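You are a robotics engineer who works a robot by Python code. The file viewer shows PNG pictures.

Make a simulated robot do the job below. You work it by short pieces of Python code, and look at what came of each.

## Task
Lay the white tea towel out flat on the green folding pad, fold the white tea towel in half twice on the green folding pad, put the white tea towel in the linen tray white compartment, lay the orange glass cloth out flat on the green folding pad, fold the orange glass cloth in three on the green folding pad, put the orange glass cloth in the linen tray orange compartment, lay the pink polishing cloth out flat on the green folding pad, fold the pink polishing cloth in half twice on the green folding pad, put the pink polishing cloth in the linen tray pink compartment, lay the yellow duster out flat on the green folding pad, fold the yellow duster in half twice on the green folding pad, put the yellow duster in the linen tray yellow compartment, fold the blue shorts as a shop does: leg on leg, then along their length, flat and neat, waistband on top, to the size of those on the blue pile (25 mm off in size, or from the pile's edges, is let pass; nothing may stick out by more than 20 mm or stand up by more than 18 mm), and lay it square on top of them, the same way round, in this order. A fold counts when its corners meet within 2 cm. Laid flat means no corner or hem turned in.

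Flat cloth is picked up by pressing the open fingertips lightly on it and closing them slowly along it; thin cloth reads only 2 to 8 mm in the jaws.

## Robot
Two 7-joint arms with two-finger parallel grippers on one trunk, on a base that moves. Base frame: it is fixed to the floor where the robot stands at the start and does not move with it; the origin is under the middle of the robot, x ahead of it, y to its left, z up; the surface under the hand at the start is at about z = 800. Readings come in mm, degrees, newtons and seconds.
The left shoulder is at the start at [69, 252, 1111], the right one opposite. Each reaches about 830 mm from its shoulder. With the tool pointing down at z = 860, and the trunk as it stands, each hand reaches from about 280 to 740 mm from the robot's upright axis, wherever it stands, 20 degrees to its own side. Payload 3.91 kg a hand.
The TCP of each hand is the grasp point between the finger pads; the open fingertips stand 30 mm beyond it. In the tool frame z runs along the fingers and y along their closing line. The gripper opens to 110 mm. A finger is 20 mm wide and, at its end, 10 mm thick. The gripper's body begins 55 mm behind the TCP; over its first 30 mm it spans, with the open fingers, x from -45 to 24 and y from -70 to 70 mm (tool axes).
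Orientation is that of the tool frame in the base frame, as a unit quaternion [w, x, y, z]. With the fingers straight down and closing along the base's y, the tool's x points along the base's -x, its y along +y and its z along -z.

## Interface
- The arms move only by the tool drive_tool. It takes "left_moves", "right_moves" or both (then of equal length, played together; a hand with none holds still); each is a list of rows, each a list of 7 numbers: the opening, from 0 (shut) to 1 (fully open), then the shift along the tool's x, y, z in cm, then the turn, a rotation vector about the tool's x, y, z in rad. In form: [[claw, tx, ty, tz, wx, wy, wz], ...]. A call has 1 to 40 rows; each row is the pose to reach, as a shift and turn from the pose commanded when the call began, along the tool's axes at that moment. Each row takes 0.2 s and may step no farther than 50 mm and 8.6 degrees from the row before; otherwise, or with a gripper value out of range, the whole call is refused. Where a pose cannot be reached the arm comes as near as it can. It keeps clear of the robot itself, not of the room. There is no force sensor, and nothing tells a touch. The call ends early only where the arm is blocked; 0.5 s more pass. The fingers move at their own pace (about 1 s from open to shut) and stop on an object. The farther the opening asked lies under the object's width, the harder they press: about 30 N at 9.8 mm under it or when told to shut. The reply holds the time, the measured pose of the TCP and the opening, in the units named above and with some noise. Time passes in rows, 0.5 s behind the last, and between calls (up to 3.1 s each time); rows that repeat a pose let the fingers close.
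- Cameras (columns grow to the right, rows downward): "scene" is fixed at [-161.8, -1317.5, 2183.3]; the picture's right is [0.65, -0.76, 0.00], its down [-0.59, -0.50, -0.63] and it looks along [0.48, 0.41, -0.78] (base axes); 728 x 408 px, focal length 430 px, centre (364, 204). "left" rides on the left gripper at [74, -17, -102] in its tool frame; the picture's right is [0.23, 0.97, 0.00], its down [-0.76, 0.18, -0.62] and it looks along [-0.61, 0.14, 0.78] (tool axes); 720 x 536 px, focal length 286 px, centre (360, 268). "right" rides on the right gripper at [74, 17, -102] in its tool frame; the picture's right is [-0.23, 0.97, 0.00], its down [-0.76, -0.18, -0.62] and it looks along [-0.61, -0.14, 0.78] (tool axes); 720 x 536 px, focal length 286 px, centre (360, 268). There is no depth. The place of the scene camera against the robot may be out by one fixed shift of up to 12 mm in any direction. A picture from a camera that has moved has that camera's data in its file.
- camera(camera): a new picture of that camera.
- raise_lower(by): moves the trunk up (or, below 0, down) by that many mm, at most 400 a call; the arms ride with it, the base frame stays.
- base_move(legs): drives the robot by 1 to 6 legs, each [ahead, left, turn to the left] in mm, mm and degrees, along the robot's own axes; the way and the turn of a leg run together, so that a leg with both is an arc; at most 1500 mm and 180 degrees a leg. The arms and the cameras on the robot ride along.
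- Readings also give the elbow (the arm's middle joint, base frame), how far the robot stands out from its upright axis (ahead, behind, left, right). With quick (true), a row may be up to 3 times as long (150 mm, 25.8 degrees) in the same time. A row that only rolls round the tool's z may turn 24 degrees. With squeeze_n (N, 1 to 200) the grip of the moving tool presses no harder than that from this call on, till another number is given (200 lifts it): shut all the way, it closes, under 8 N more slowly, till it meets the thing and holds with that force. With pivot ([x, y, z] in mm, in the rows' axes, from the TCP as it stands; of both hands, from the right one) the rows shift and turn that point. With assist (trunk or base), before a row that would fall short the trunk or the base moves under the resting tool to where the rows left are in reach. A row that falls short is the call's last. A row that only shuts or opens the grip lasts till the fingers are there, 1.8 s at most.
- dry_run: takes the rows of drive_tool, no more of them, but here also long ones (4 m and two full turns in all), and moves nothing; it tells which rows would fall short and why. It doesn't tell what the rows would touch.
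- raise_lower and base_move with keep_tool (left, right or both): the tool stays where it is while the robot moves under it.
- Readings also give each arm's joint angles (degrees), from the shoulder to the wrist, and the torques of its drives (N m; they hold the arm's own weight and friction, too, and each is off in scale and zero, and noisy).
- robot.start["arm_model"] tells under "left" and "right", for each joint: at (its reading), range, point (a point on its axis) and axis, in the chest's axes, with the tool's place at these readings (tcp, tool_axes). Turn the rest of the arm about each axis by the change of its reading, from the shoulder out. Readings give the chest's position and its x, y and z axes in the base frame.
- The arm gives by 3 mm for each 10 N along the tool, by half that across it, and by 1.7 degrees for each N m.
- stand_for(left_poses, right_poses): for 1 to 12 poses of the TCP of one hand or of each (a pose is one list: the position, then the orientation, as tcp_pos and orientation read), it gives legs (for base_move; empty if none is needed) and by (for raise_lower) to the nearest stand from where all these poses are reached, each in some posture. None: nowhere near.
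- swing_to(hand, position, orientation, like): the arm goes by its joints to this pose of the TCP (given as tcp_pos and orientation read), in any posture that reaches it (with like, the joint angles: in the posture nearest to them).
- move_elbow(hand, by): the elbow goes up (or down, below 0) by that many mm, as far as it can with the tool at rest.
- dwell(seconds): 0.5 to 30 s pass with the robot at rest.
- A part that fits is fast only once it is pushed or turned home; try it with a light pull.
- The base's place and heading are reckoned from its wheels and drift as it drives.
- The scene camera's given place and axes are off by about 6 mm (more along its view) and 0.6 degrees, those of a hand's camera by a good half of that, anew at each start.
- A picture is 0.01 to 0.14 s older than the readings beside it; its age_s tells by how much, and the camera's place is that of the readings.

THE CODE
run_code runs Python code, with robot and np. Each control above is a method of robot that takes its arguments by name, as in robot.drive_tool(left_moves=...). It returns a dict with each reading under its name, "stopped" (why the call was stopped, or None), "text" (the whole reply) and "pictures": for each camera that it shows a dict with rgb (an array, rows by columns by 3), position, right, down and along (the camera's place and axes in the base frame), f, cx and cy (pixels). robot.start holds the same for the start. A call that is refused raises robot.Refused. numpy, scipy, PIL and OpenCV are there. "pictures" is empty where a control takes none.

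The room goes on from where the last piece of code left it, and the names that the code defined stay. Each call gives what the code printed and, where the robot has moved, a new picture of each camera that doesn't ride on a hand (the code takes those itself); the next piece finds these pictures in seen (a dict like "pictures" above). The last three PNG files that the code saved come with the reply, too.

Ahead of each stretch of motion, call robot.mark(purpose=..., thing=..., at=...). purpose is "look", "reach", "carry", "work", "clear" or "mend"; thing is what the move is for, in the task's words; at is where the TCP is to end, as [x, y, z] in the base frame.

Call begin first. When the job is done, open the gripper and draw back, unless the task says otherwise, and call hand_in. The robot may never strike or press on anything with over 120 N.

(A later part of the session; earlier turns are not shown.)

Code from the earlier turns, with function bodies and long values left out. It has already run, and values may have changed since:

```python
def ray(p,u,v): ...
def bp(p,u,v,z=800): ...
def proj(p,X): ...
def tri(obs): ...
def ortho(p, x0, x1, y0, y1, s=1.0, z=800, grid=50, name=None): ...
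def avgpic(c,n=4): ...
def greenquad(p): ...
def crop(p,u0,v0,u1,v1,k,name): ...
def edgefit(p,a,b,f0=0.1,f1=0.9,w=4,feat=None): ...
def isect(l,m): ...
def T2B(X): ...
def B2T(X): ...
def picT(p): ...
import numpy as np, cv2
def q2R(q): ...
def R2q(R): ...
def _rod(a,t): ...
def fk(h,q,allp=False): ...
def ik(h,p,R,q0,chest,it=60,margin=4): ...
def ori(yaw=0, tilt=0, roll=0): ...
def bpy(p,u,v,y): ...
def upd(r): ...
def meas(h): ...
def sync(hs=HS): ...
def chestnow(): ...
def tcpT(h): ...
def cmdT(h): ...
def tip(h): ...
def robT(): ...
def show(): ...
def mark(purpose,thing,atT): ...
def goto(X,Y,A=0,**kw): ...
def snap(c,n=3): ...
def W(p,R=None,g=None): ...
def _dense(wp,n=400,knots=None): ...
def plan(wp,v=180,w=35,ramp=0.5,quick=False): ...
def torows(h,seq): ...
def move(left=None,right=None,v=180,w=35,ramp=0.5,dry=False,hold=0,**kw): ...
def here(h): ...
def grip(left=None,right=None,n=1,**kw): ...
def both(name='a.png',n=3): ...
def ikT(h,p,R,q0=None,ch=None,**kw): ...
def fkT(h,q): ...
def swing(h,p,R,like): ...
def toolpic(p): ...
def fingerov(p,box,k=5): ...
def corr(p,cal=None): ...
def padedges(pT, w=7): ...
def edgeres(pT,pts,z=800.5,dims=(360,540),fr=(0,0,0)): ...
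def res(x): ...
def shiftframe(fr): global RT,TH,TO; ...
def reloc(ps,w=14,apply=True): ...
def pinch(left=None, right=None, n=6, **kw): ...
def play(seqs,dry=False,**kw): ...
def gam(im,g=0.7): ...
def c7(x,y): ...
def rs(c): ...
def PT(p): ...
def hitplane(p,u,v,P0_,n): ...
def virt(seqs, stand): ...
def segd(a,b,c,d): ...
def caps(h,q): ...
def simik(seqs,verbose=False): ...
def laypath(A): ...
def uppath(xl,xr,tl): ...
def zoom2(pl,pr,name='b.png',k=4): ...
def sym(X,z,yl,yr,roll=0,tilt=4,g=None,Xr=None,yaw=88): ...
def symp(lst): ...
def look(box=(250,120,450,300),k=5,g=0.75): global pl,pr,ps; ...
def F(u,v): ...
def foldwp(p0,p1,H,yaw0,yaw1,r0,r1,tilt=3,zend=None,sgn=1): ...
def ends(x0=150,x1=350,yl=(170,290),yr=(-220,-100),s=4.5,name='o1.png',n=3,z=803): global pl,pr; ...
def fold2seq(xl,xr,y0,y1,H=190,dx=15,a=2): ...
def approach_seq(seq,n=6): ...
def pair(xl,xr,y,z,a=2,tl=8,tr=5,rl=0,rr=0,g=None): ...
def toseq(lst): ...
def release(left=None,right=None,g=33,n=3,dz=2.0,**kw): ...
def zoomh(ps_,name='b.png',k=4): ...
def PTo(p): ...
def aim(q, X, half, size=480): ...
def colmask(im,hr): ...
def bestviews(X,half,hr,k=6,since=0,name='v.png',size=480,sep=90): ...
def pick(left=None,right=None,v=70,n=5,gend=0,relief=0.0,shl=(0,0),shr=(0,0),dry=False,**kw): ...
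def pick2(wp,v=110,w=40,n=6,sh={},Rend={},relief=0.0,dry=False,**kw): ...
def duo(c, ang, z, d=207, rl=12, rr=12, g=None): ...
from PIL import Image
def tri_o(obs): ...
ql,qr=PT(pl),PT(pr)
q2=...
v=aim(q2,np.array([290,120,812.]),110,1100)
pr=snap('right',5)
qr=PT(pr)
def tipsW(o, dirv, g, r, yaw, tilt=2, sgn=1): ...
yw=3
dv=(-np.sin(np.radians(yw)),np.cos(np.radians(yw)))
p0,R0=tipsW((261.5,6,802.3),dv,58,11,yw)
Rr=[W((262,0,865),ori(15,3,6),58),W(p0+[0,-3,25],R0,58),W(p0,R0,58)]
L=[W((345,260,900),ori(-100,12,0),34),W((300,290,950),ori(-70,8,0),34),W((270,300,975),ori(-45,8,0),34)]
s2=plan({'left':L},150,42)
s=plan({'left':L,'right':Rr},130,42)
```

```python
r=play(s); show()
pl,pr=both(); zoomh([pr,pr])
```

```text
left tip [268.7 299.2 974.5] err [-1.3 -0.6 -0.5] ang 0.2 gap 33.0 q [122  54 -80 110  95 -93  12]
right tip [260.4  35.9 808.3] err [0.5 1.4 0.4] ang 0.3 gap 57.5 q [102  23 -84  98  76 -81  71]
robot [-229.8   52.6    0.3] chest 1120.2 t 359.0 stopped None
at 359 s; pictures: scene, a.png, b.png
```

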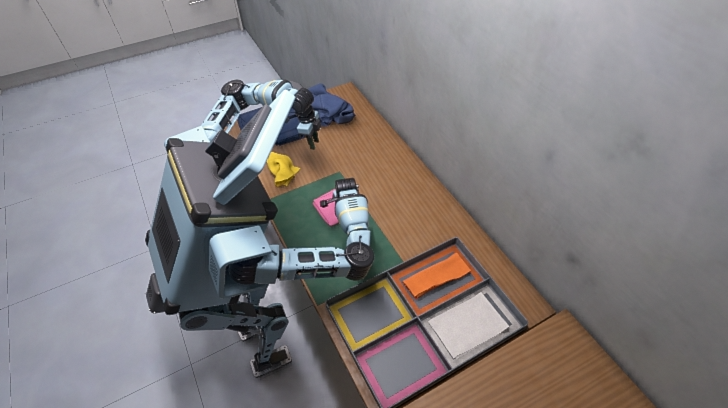

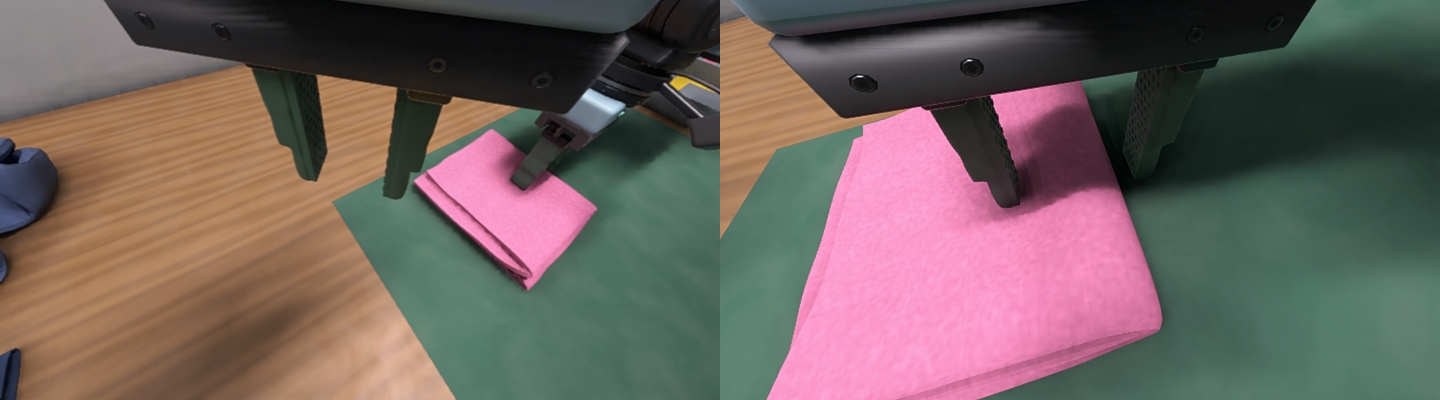

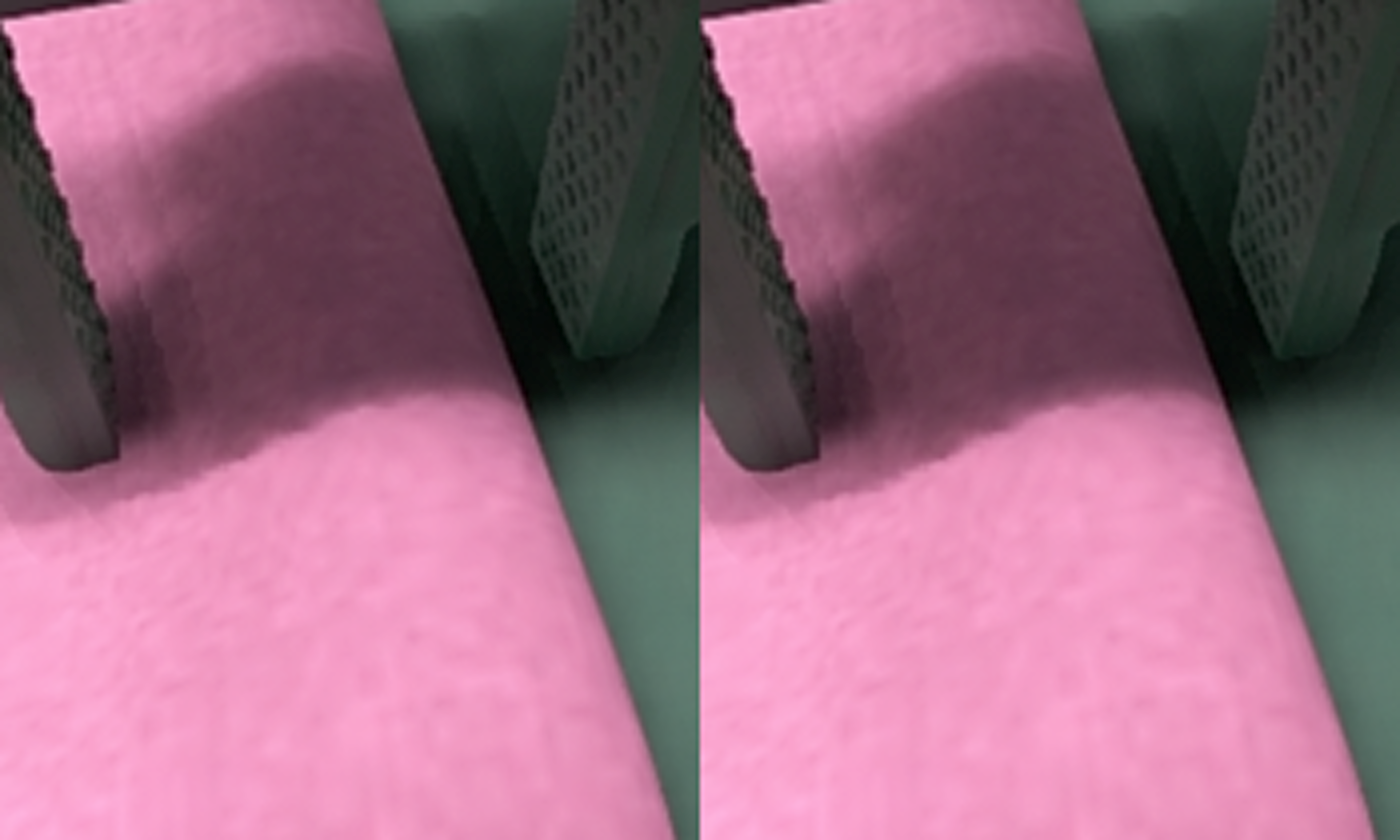

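```python
rows=[]
for g,rr,yi,zo in [(53,8.5,62.5,802.2),(46,9.5,61.5,802.2),(39,11,60.5,802.3),(32,13.5,59.5,802.5),(25,17,58,803),(18,21,56.5,804),(11,25,55,805.5),(0,25,55,806.5),(0,25,55,807)]:
    ge=max(g,9)
    yo=yi-ge*np.cos(np.radians(rr))
    p,R=tipsW((261.5-0.052*(yo-6),yo,zo),dv,ge,rr,yw)
    rows.append((p,R,g)); print(np.round(p,1),g,round(zo+ge*np.sin(np.radians(rr)),1))
r=play({'right':rows})
show()
pl,pr=both(); zoomh([pr,pr])
v=aim(PT(pl),np.array([261,70,815.]),120,900); Image.fromarray(np.array(v['rgb'] if isinstance(v,dict) else v)).save('v.png')
```

```text
[259.9  36.3 806.1] 53 810.0
[259.8  38.8 806. ] 46 809.8
[259.7  41.3 806. ] 39 809.7
[259.5  43.9 806.2] 32 810.0
[259.4  46.  806.7] 25 810.3
[259.3  48.1 807.2] 18 810.5
[259.2  50.  807.8] 11 810.1
[259.2  50.9 808.4] 0 810.3
[259.2  50.9 808.9] 0 810.8
left tip [268.6 299.1 974.4] err [-1.4 -0.8 -0.6] ang 0.2 gap 33.0 q [122  54 -80 110  95 -93  12]
right tip [260.3  50.3 813.4] err [ 0.9 -0.8  4.4] ang 0.7 gap 10.4 q [ 97  28 -79 101  79 -70  66]
robot [-229.8   52.6    0.3] chest 1120.5 t 361.4 stopped None
at 361 s; pictures: scene, a.png, b.png, v.png
```

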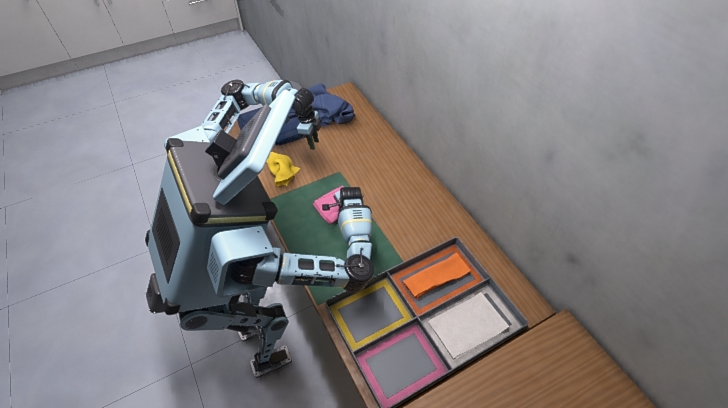

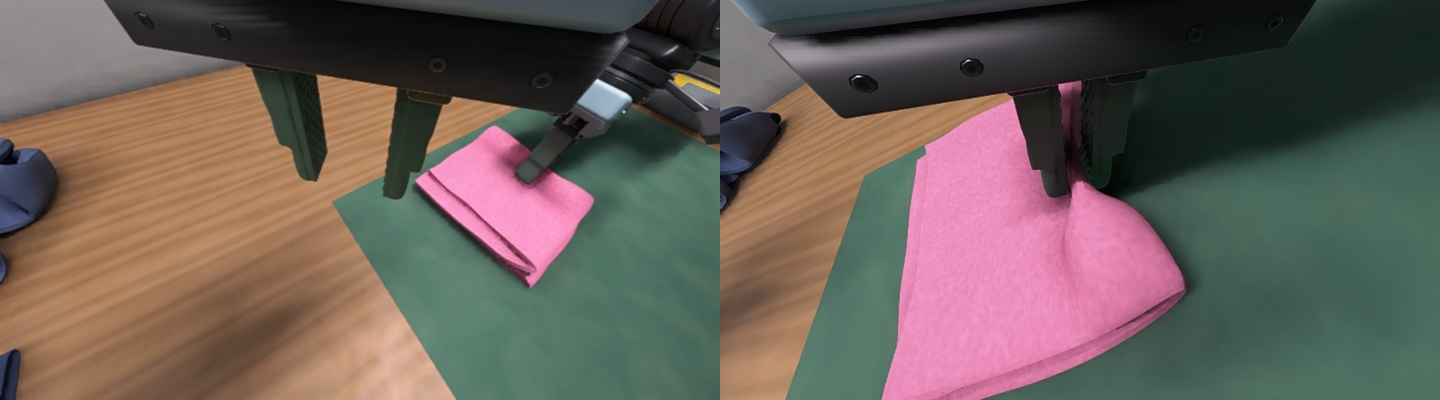

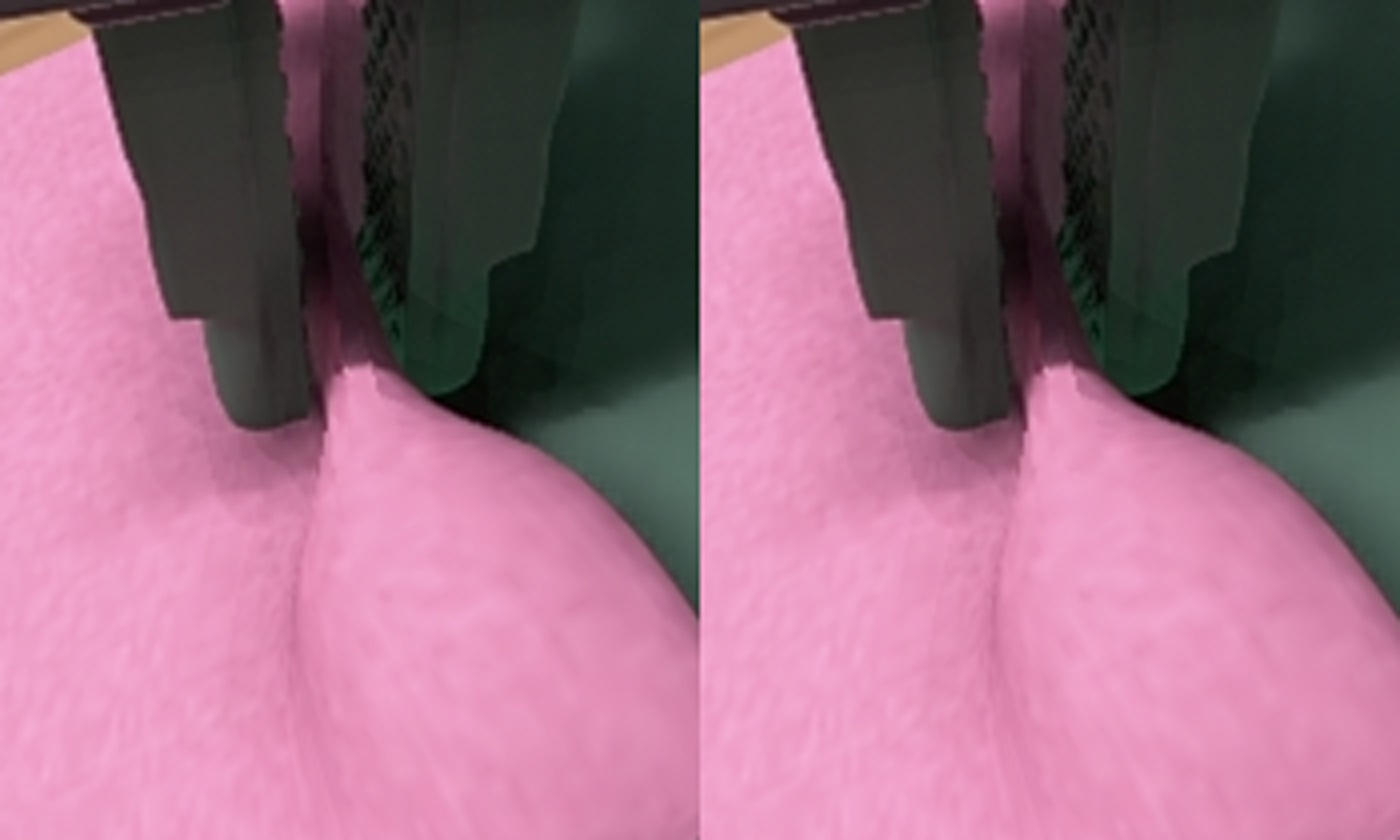

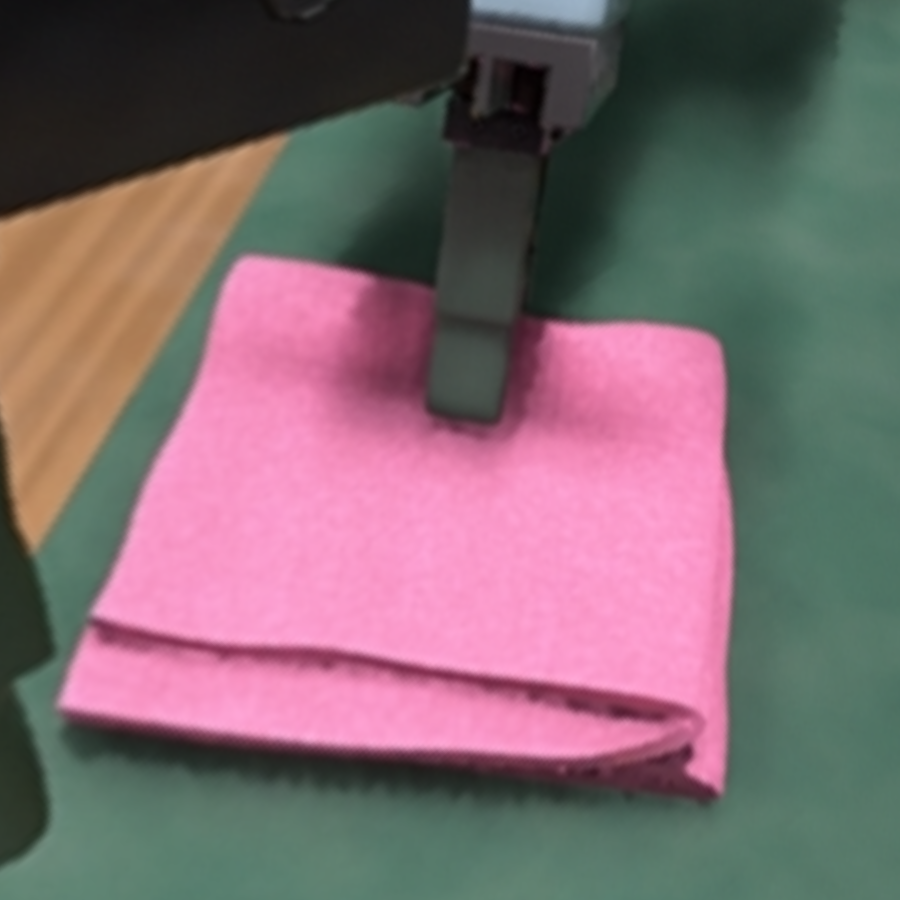

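```python
mark('carry','pink polishing cloth',(255,60,1020))
sync(('right',))
Rr=[W((260,56,850),ori(3,2,23),0),W((258,70,920),ori(12,2,16),0),W((252,60,995),ori(35,2,8),0)]
s=plan({'right':Rr},130,40); print(simik(s)); r=play(s,dry=True)
r=play(s); show()
pl,pr=both()
v=aim(PT(pl),np.array([255,70,920.]),150,900); Image.fromarray(np.array(v['rgb'] if isinstance(v,dict) else v)).save('v.png')
```

```text
(np.float64(0.28093747485917553), np.float64(113.86541483183748))
DRY 10 every row is in reach
left tip [269.1 299.1 974.3] err [-0.8 -0.8 -0.7] ang 0.2 gap 33.0 q [122  54 -80 110  95 -93  12]
right tip [252.1  62.8 990.3] err [ 0.5  3.  -4.7] ang 0.9 gap 9.3 q [ 120   13  -74   90   96 -100   42]
robot [-229.8   52.6    0.3] chest 1120.5 t 363.9 stopped None
at 364 s; pictures: scene, a.png, v.png
```

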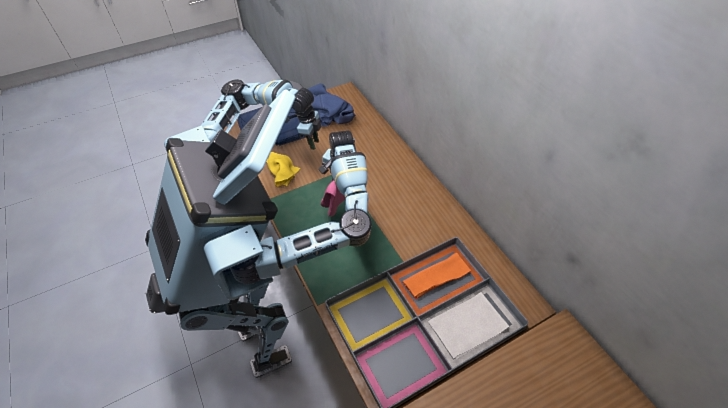

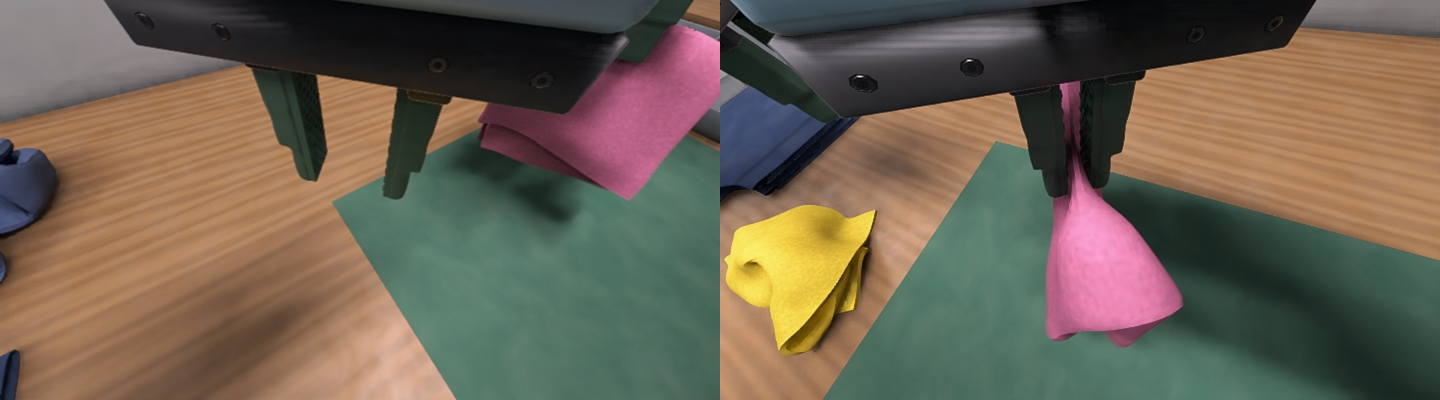

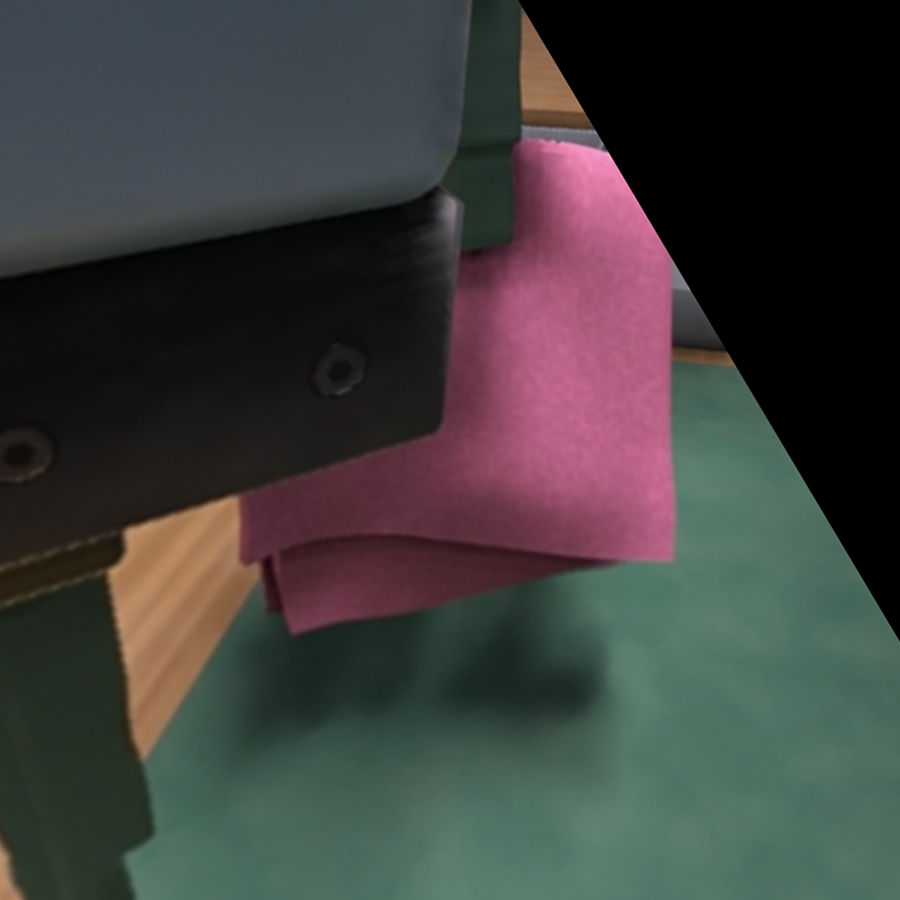

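```python
sync(('right',))
mark('carry','pink polishing cloth',(75,-587,1040))
Rr=[W((200,-60,1005),ori(62,2,12),0),W((85,-188,1010),ori(90,2,15),0)]
s=plan({'right':Rr},170,40); print(simik(s)); r=play(s,dry=True)
assert 'every row' in r['text']
r=play(s)
goto(-230,-345,0); show()
pl,pr=both()
reloc([pl,pr]); show()
a=ortho(PT(pr),-30,320,-720,-450,2.6,z=803,grid=20,name='o1.png')
```

```text
(np.float64(0.06548536362309873), np.float64(123.86254648397471))
DRY 12 every row is in reach
left tip [ 268.7 -110.1  974.1] err [0. 0. 0.] ang 0.0 gap 33.0 q [122  54 -80 110  95 -94  12]
right tip [  82.1 -599.6 1010.5] err [0. 0. 0.] ang 0.0 gap 9.3 q [ 124   60  -72  131  122 -107  -12]
robot [-2.297e+02 -3.517e+02 -1.000e-01] chest 1119.6 t 371.2 stopped None
reloc [ 1.33 -5.23 -0.18] [[0, 21, 23, 0], [0, 0, 0, 0]] res 0.13
left tip [ 267.7 -104.   974.1] err [0. 0. 0.] ang 0.0 gap 33.0 q [122  54 -80 110  95 -94  12]
right tip [  82.7 -594.1 1010.5] err [0. 0. 0.] ang 0.0 gap 9.3 q [ 124   60  -72  131  122 -107  -12]
robot [-230.  -347.1    0. ] chest 1119.6 t 371.2 stopped None
at 372 s; pictures: scene, a.png, o1.png
```

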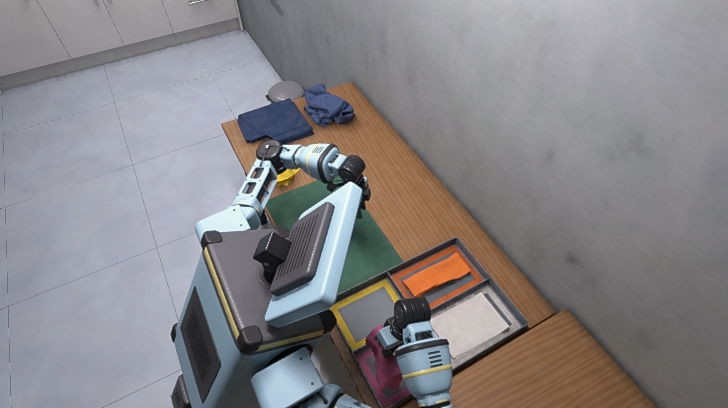

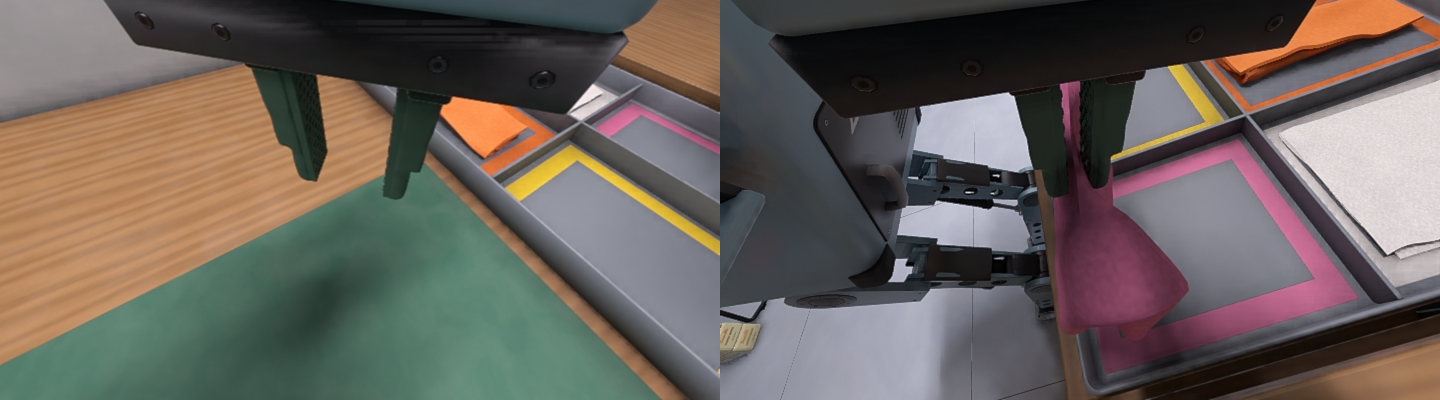

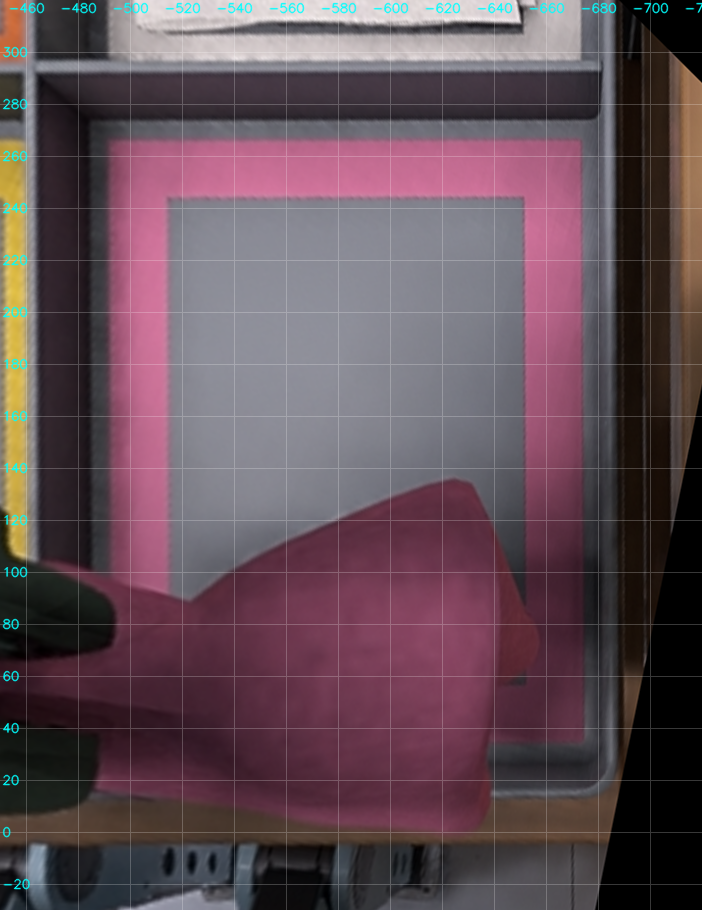

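```python
mark('carry','pink polishing cloth',(205,-583,850))
Y=-583
Rr=[W((90,Y,975),ori(90,2,20),0),W((98,Y,946),ori(90,2,23),0),W((128,Y,914),ori(90,2,25),0),W((160,Y,878),ori(90,2,25),0),W((184,Y,846),ori(90,2,24),0),W((196,Y,828),ori(90,2,22),0)]
s=plan({'right':Rr},110,40); print(simik(s)); r=play(s,dry=True)
assert 'every row' in r['text']
r=play(s); show()
pl,pr=both()
a=ortho(PT(pr),0,300,-700,-460,3,z=812,grid=20,name='o1.png')
look((340,310,470,408),7)
```

```text
(np.float64(0.21378765407769065), np.float64(374.8670701286081))
DRY 13 every row is in reach
left tip [ 266.6 -104.   974.9] err [-1.1  0.   0.8] ang 0.0 gap 33.0 q [122  54 -80 110  95 -93  12]
right tip [ 196.2 -581.3  827.9] err [ 0.4  1.8 -0.2] ang 0.5 gap 9.3 q [104  47 -84 102  99 -99 -34]
robot [-230.  -346.9    0. ] chest 1120.2 t 374.8 stopped None
at 375 s; pictures: scene, o1.png, a.png, b.png
```

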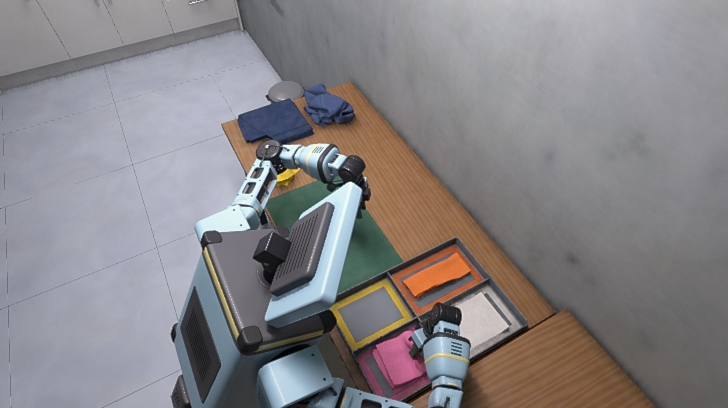

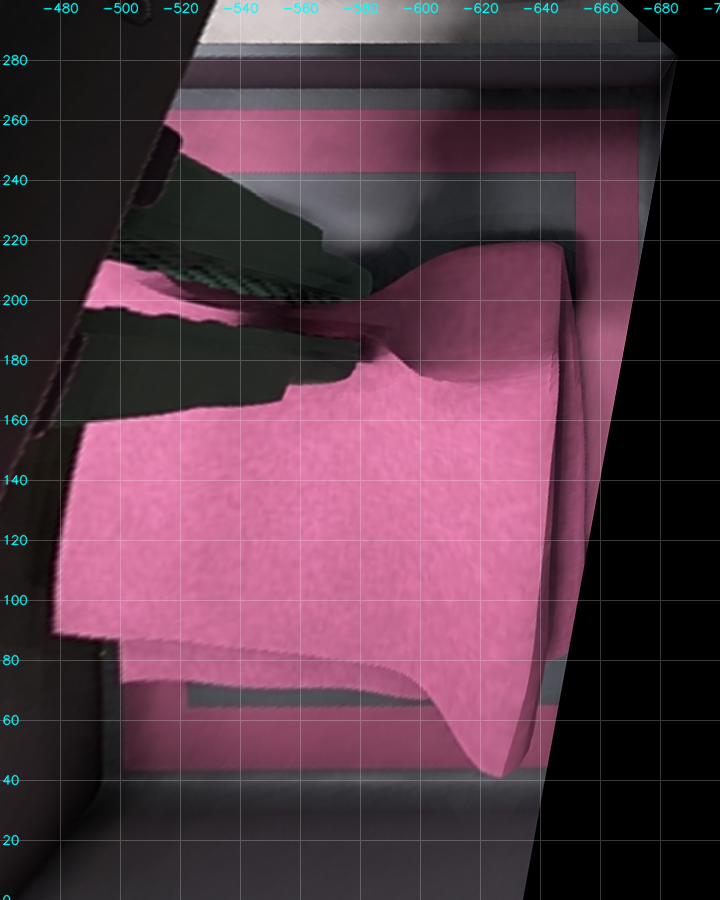

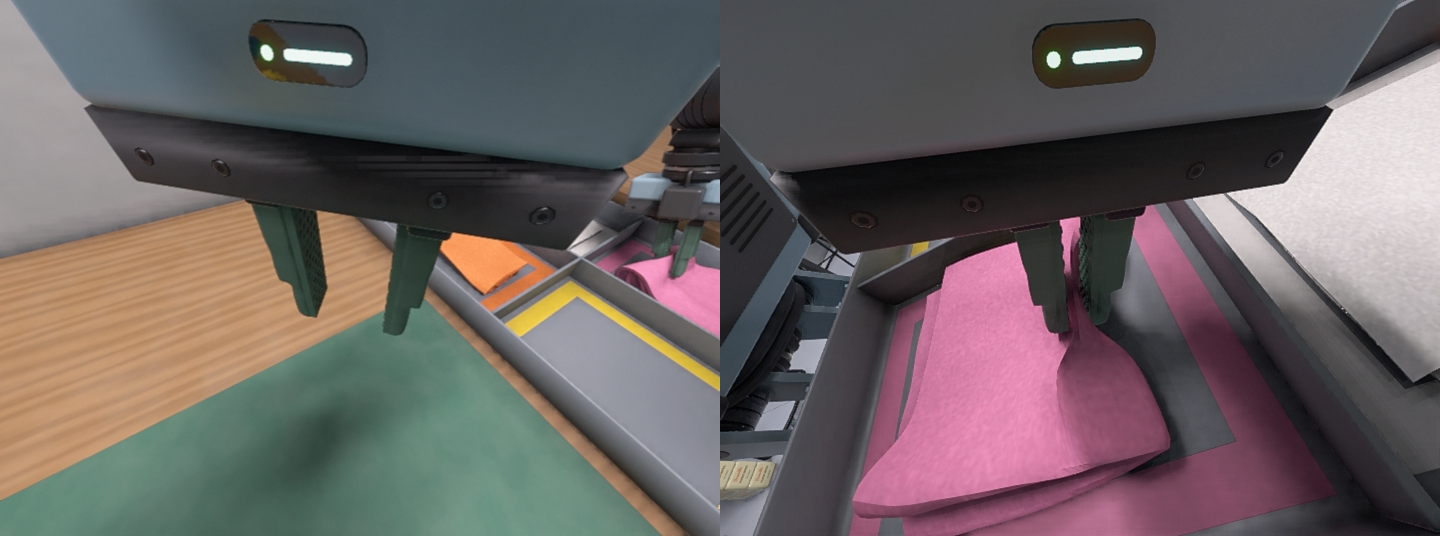

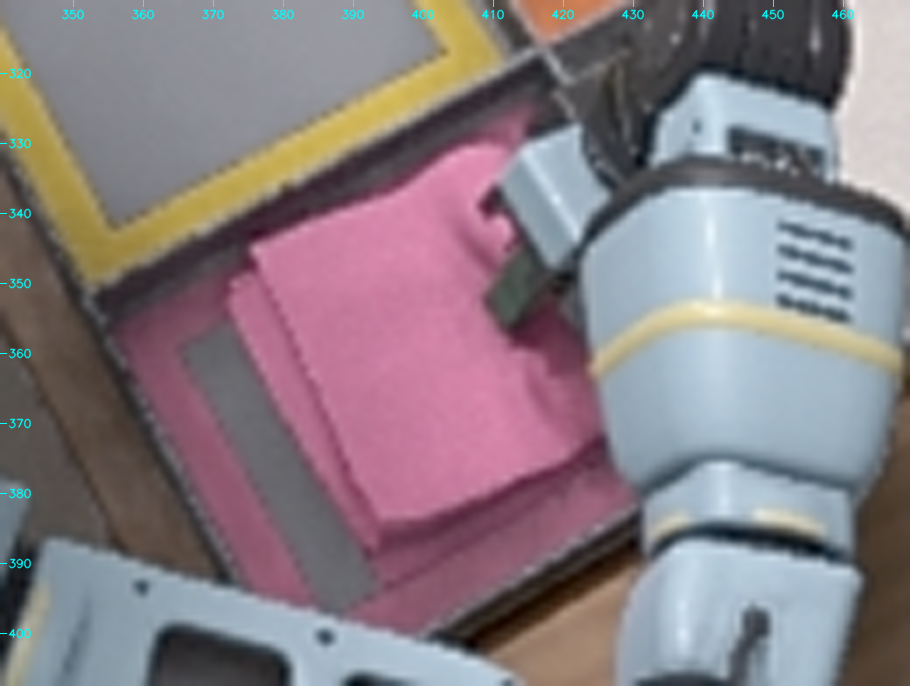

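```python
pr=snap('right',6); qr=PT(pr)
im=np.ascontiguousarray(pr['rgb'][::-1,::-1]) 
Image.fromarray(gam(im[230:536,100:480],0.7)).resize((380*3,306*3),Image.BICUBIC).save('c.png')
print(qr['position'])
pl=snap('left',6); im=np.ascontiguousarray(pl['rgb'][::-1,::-1]) 
Image.fromarray(gam(im[210:350,590:720],0.8)).resize((130*7,140*7),Image.BICUBIC).save('d.png')
```

```text
[ 234.16603713 -659.47932405  952.78785446]
at 375 s; pictures: c.png, d.png
```

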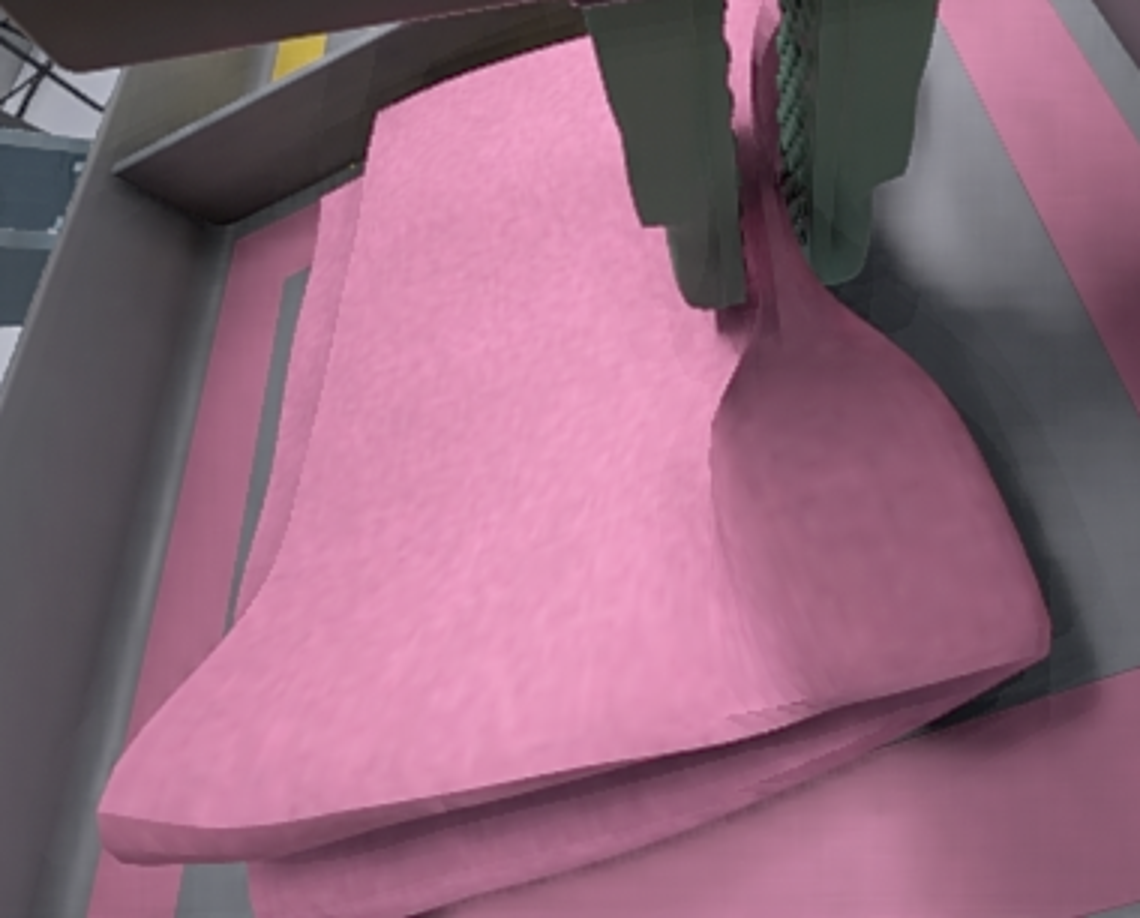

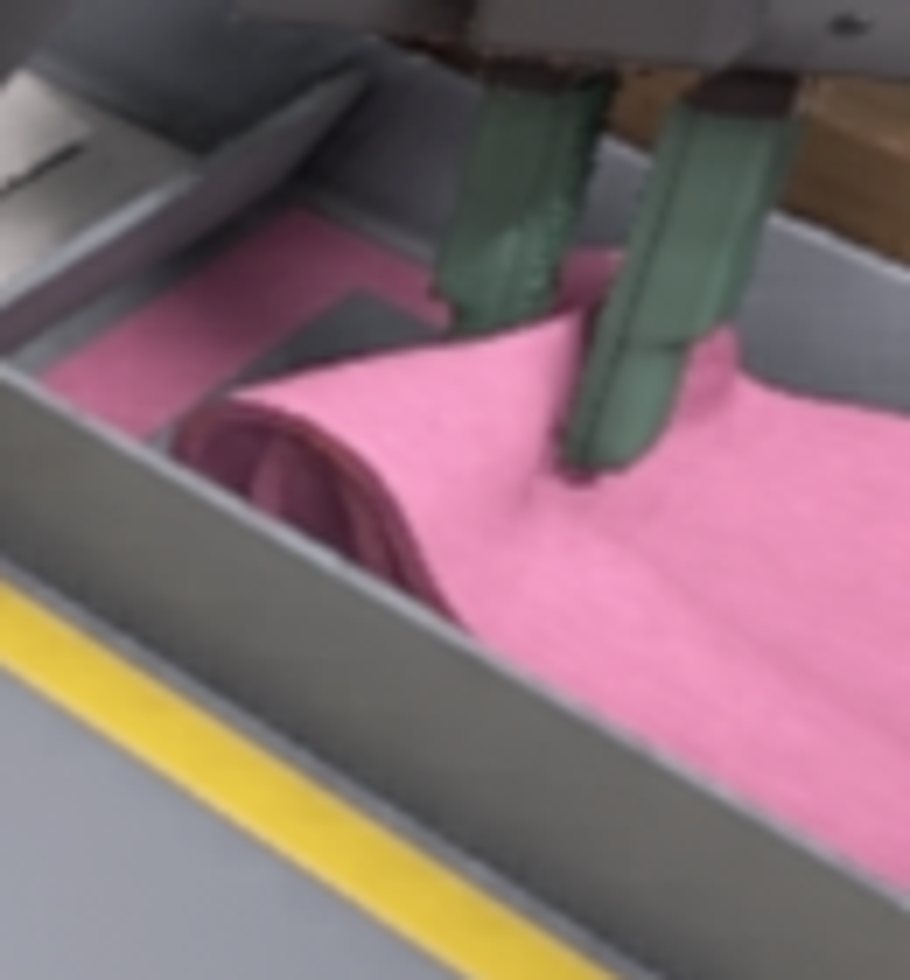

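```python
ps=snap('scene',8); qs=PT(ps)
def tri_s(uv,q,X):
    u=proj(q,np.array(X,float)); return tri([(qs,uv[0],uv[1]),(q,u[0],u[1])])
print('top far',tri_s((375.7,344.7),qr,(88.5,-478,812)))
print('2nd far',tri_s((372.5,351),qr,(72.5,-500,812)))
print('top crease',tri_s((394,383),qr,(41,-627,812)))
print('pink corner ref',tri_s((364.8,358),qr,(65,-522.5,812)))
crop(ps,355,325,435,400,13,'c.png')
```

```text
top far (array([ 105.13787656, -500.90075311,  828.39297531]), [array([ 0.1, -0.5]), array([ 0.5, -1.9])])
2nd far (array([  85.92524576, -513.50441111,  823.72776456]), [array([ 0. , -0.1]), array([ 0.1, -0.3])])
top crease (array([  90.05510286, -636.33153731,  847.51635423]), [array([-0.2, -0.4]), array([ 0.2, -3.3])])
pink corner ref (array([  56.46430788, -515.67882641,  804.91757906]), [array([ 0. , -0.1]), array([ 0. , -0.1])])
at 375 s; pictures: c.png
```

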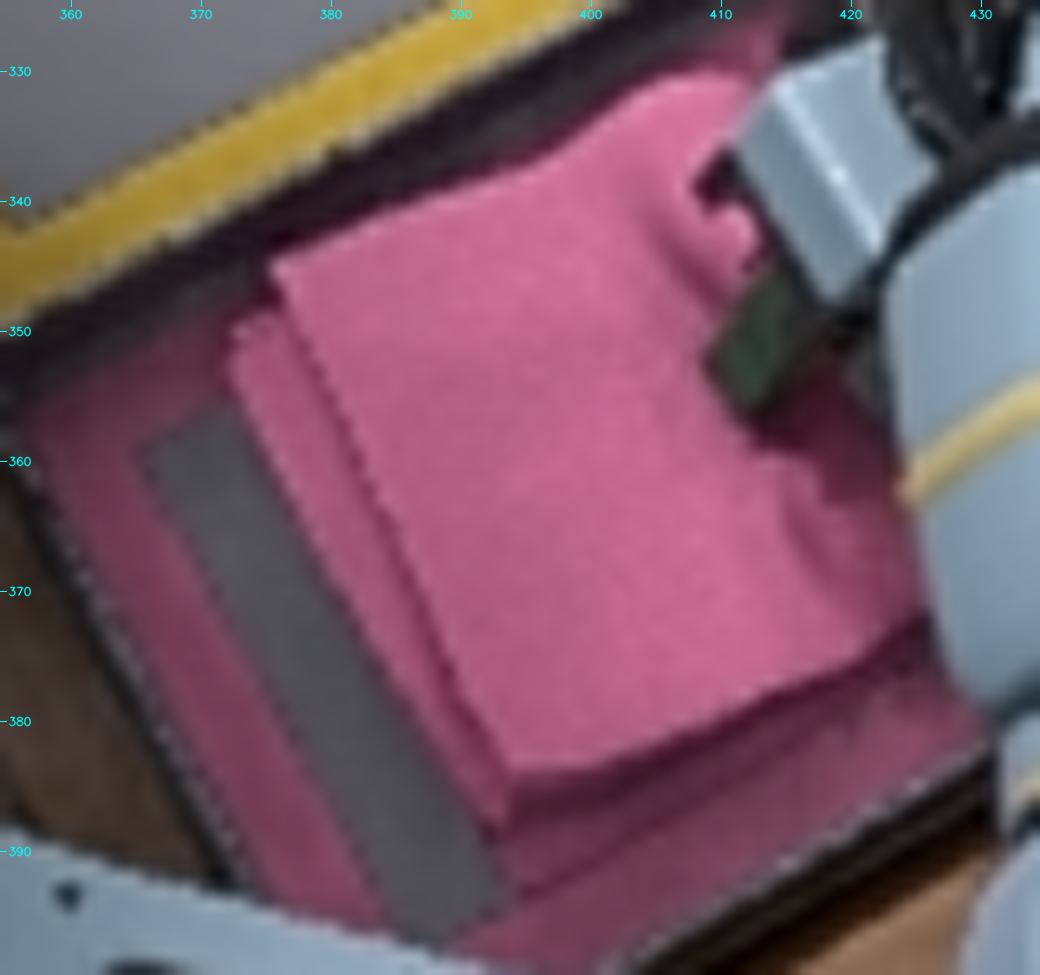

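```python
mark('clear','pink polishing cloth',(200,-583,930))
rows=[]
for g,x,z,rr in [(0,198,824,22),(0,199,822,22),(20,205,822,20),(34,212,823,17),(48,219,824,14),(56,224,826,12)]:
    rows.append((np.array([x,Y,z],float),ori(90,2,rr),g))
r=play({'right':rows})
r=move(right=[W((222,Y,855),ori(90,2,8),56),W((180,Y,900),ori(90,2,0),56)],v=120)
show()
pr=snap('right',6); qr=PT(pr)
a=ortho(qr,40,280,-700,-470,3.5,z=820,grid=20,name='o1.png')
ps=snap('scene',8); qs=PT(ps); crop(ps,355,315,445,400,11,'c.png')
Image.fromarray(pr['rgb'][::-1,::-1]).save('a.png')
```

```text
left tip [ 266.7 -103.8  974.8] err [-0.9  0.2  0.7] ang 0.0 gap 33.0 q [122  54 -80 110  95 -93  12]
right tip [ 181.  -582.3  898.6] err [ 1.1  0.7 -1.4] ang 0.2 gap 56.4 q [110  57 -78 126  90 -94 -21]
robot [-230.  -346.9    0. ] chest 1120.6 t 378.3 stopped None
at 378 s; pictures: scene, o1.png, c.png, a.png
```

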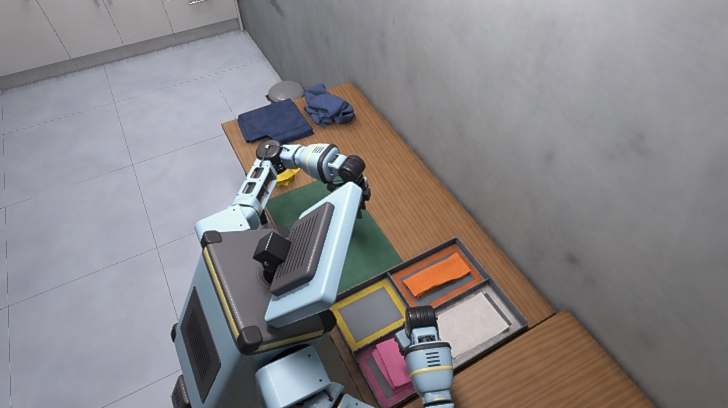

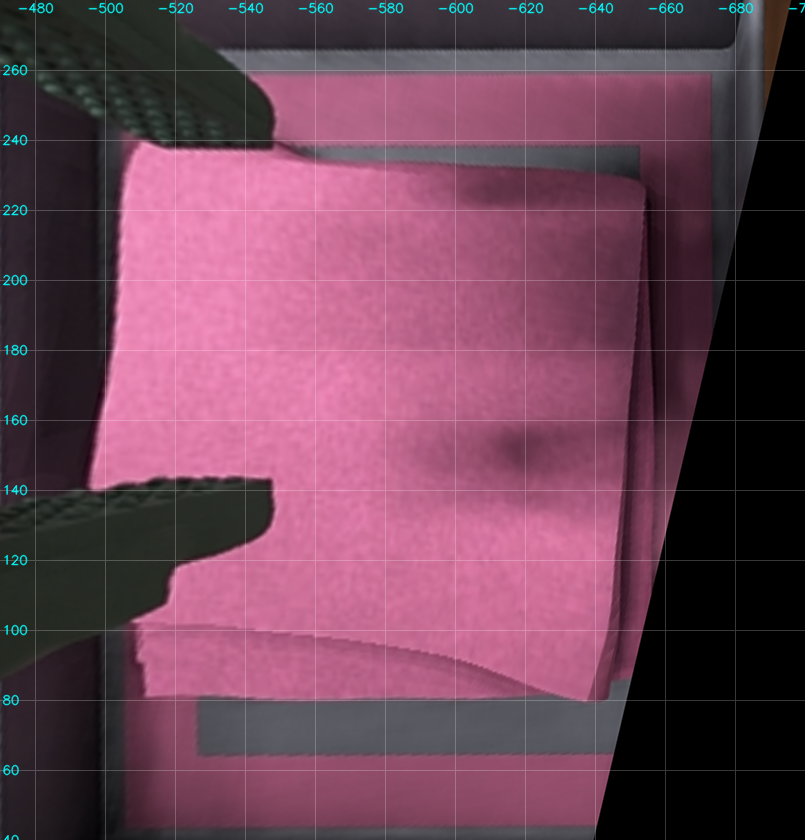

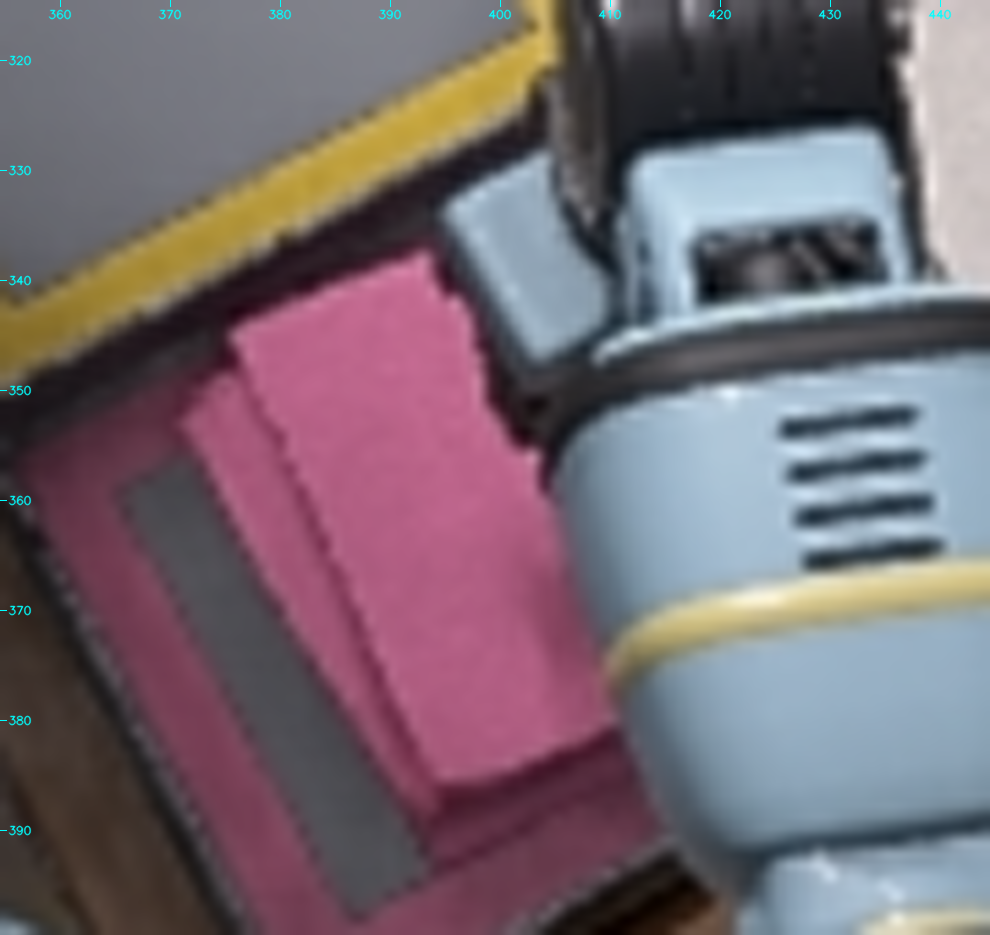

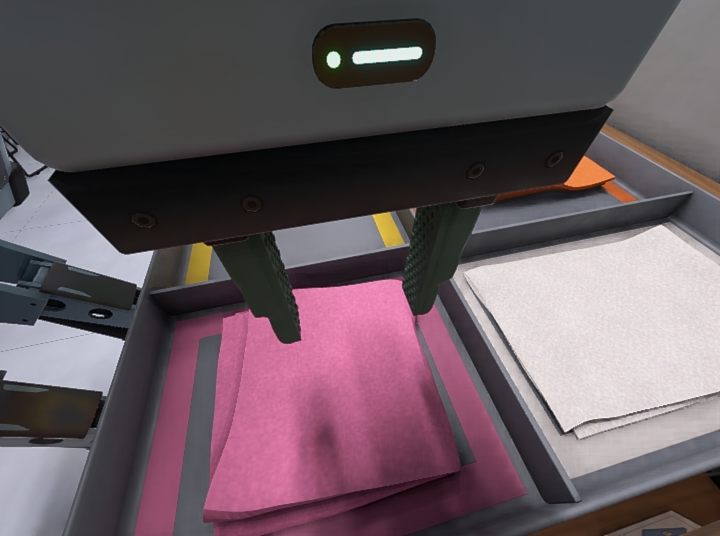

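```python
mark('mend','pink polishing cloth',(110,-522,890))
qr0=qr
s=plan({'right':[W((140,-550,885),ori(90,2,0),40),W((108,-524,858),ori(90,2,0),38)]},110,40); print(simik(s)); r=play(s,dry=True)
assert 'every row' in r['text']
play(s); show()
pr=snap('right',6); qr=PT(pr)
a=ortho(qr,60,160,-570,-480,9,z=824,grid=10,name='o1.png')
zoomh([pr,pr])
pl=snap('left',6); ql=PT(pl); print(qr['position'])
ps=snap('scene',8); qs=PT(ps); crop(ps,355,315,445,400,11,'c.png')
```

```text
(np.float64(0.27839399906375345), np.float64(334.08242482299846))
DRY 8 every row is in reach
left tip [ 266.7 -103.9  974.9] err [-1.   0.   0.8] ang 0.0 gap 33.0 q [123  54 -80 110  95 -94  12]
right tip [ 107.9 -522.7  858.3] err [0.1 1.3 0.3] ang 0.3 gap 37.7 q [108  50 -84 139  83 -92  -1]
robot [-230.  -346.9    0. ] chest 1116.8 t 380.5 stopped None
[  93.89472504 -601.42056113  988.03795491]
at 381 s; pictures: scene, o1.png, b.png, c.png
```

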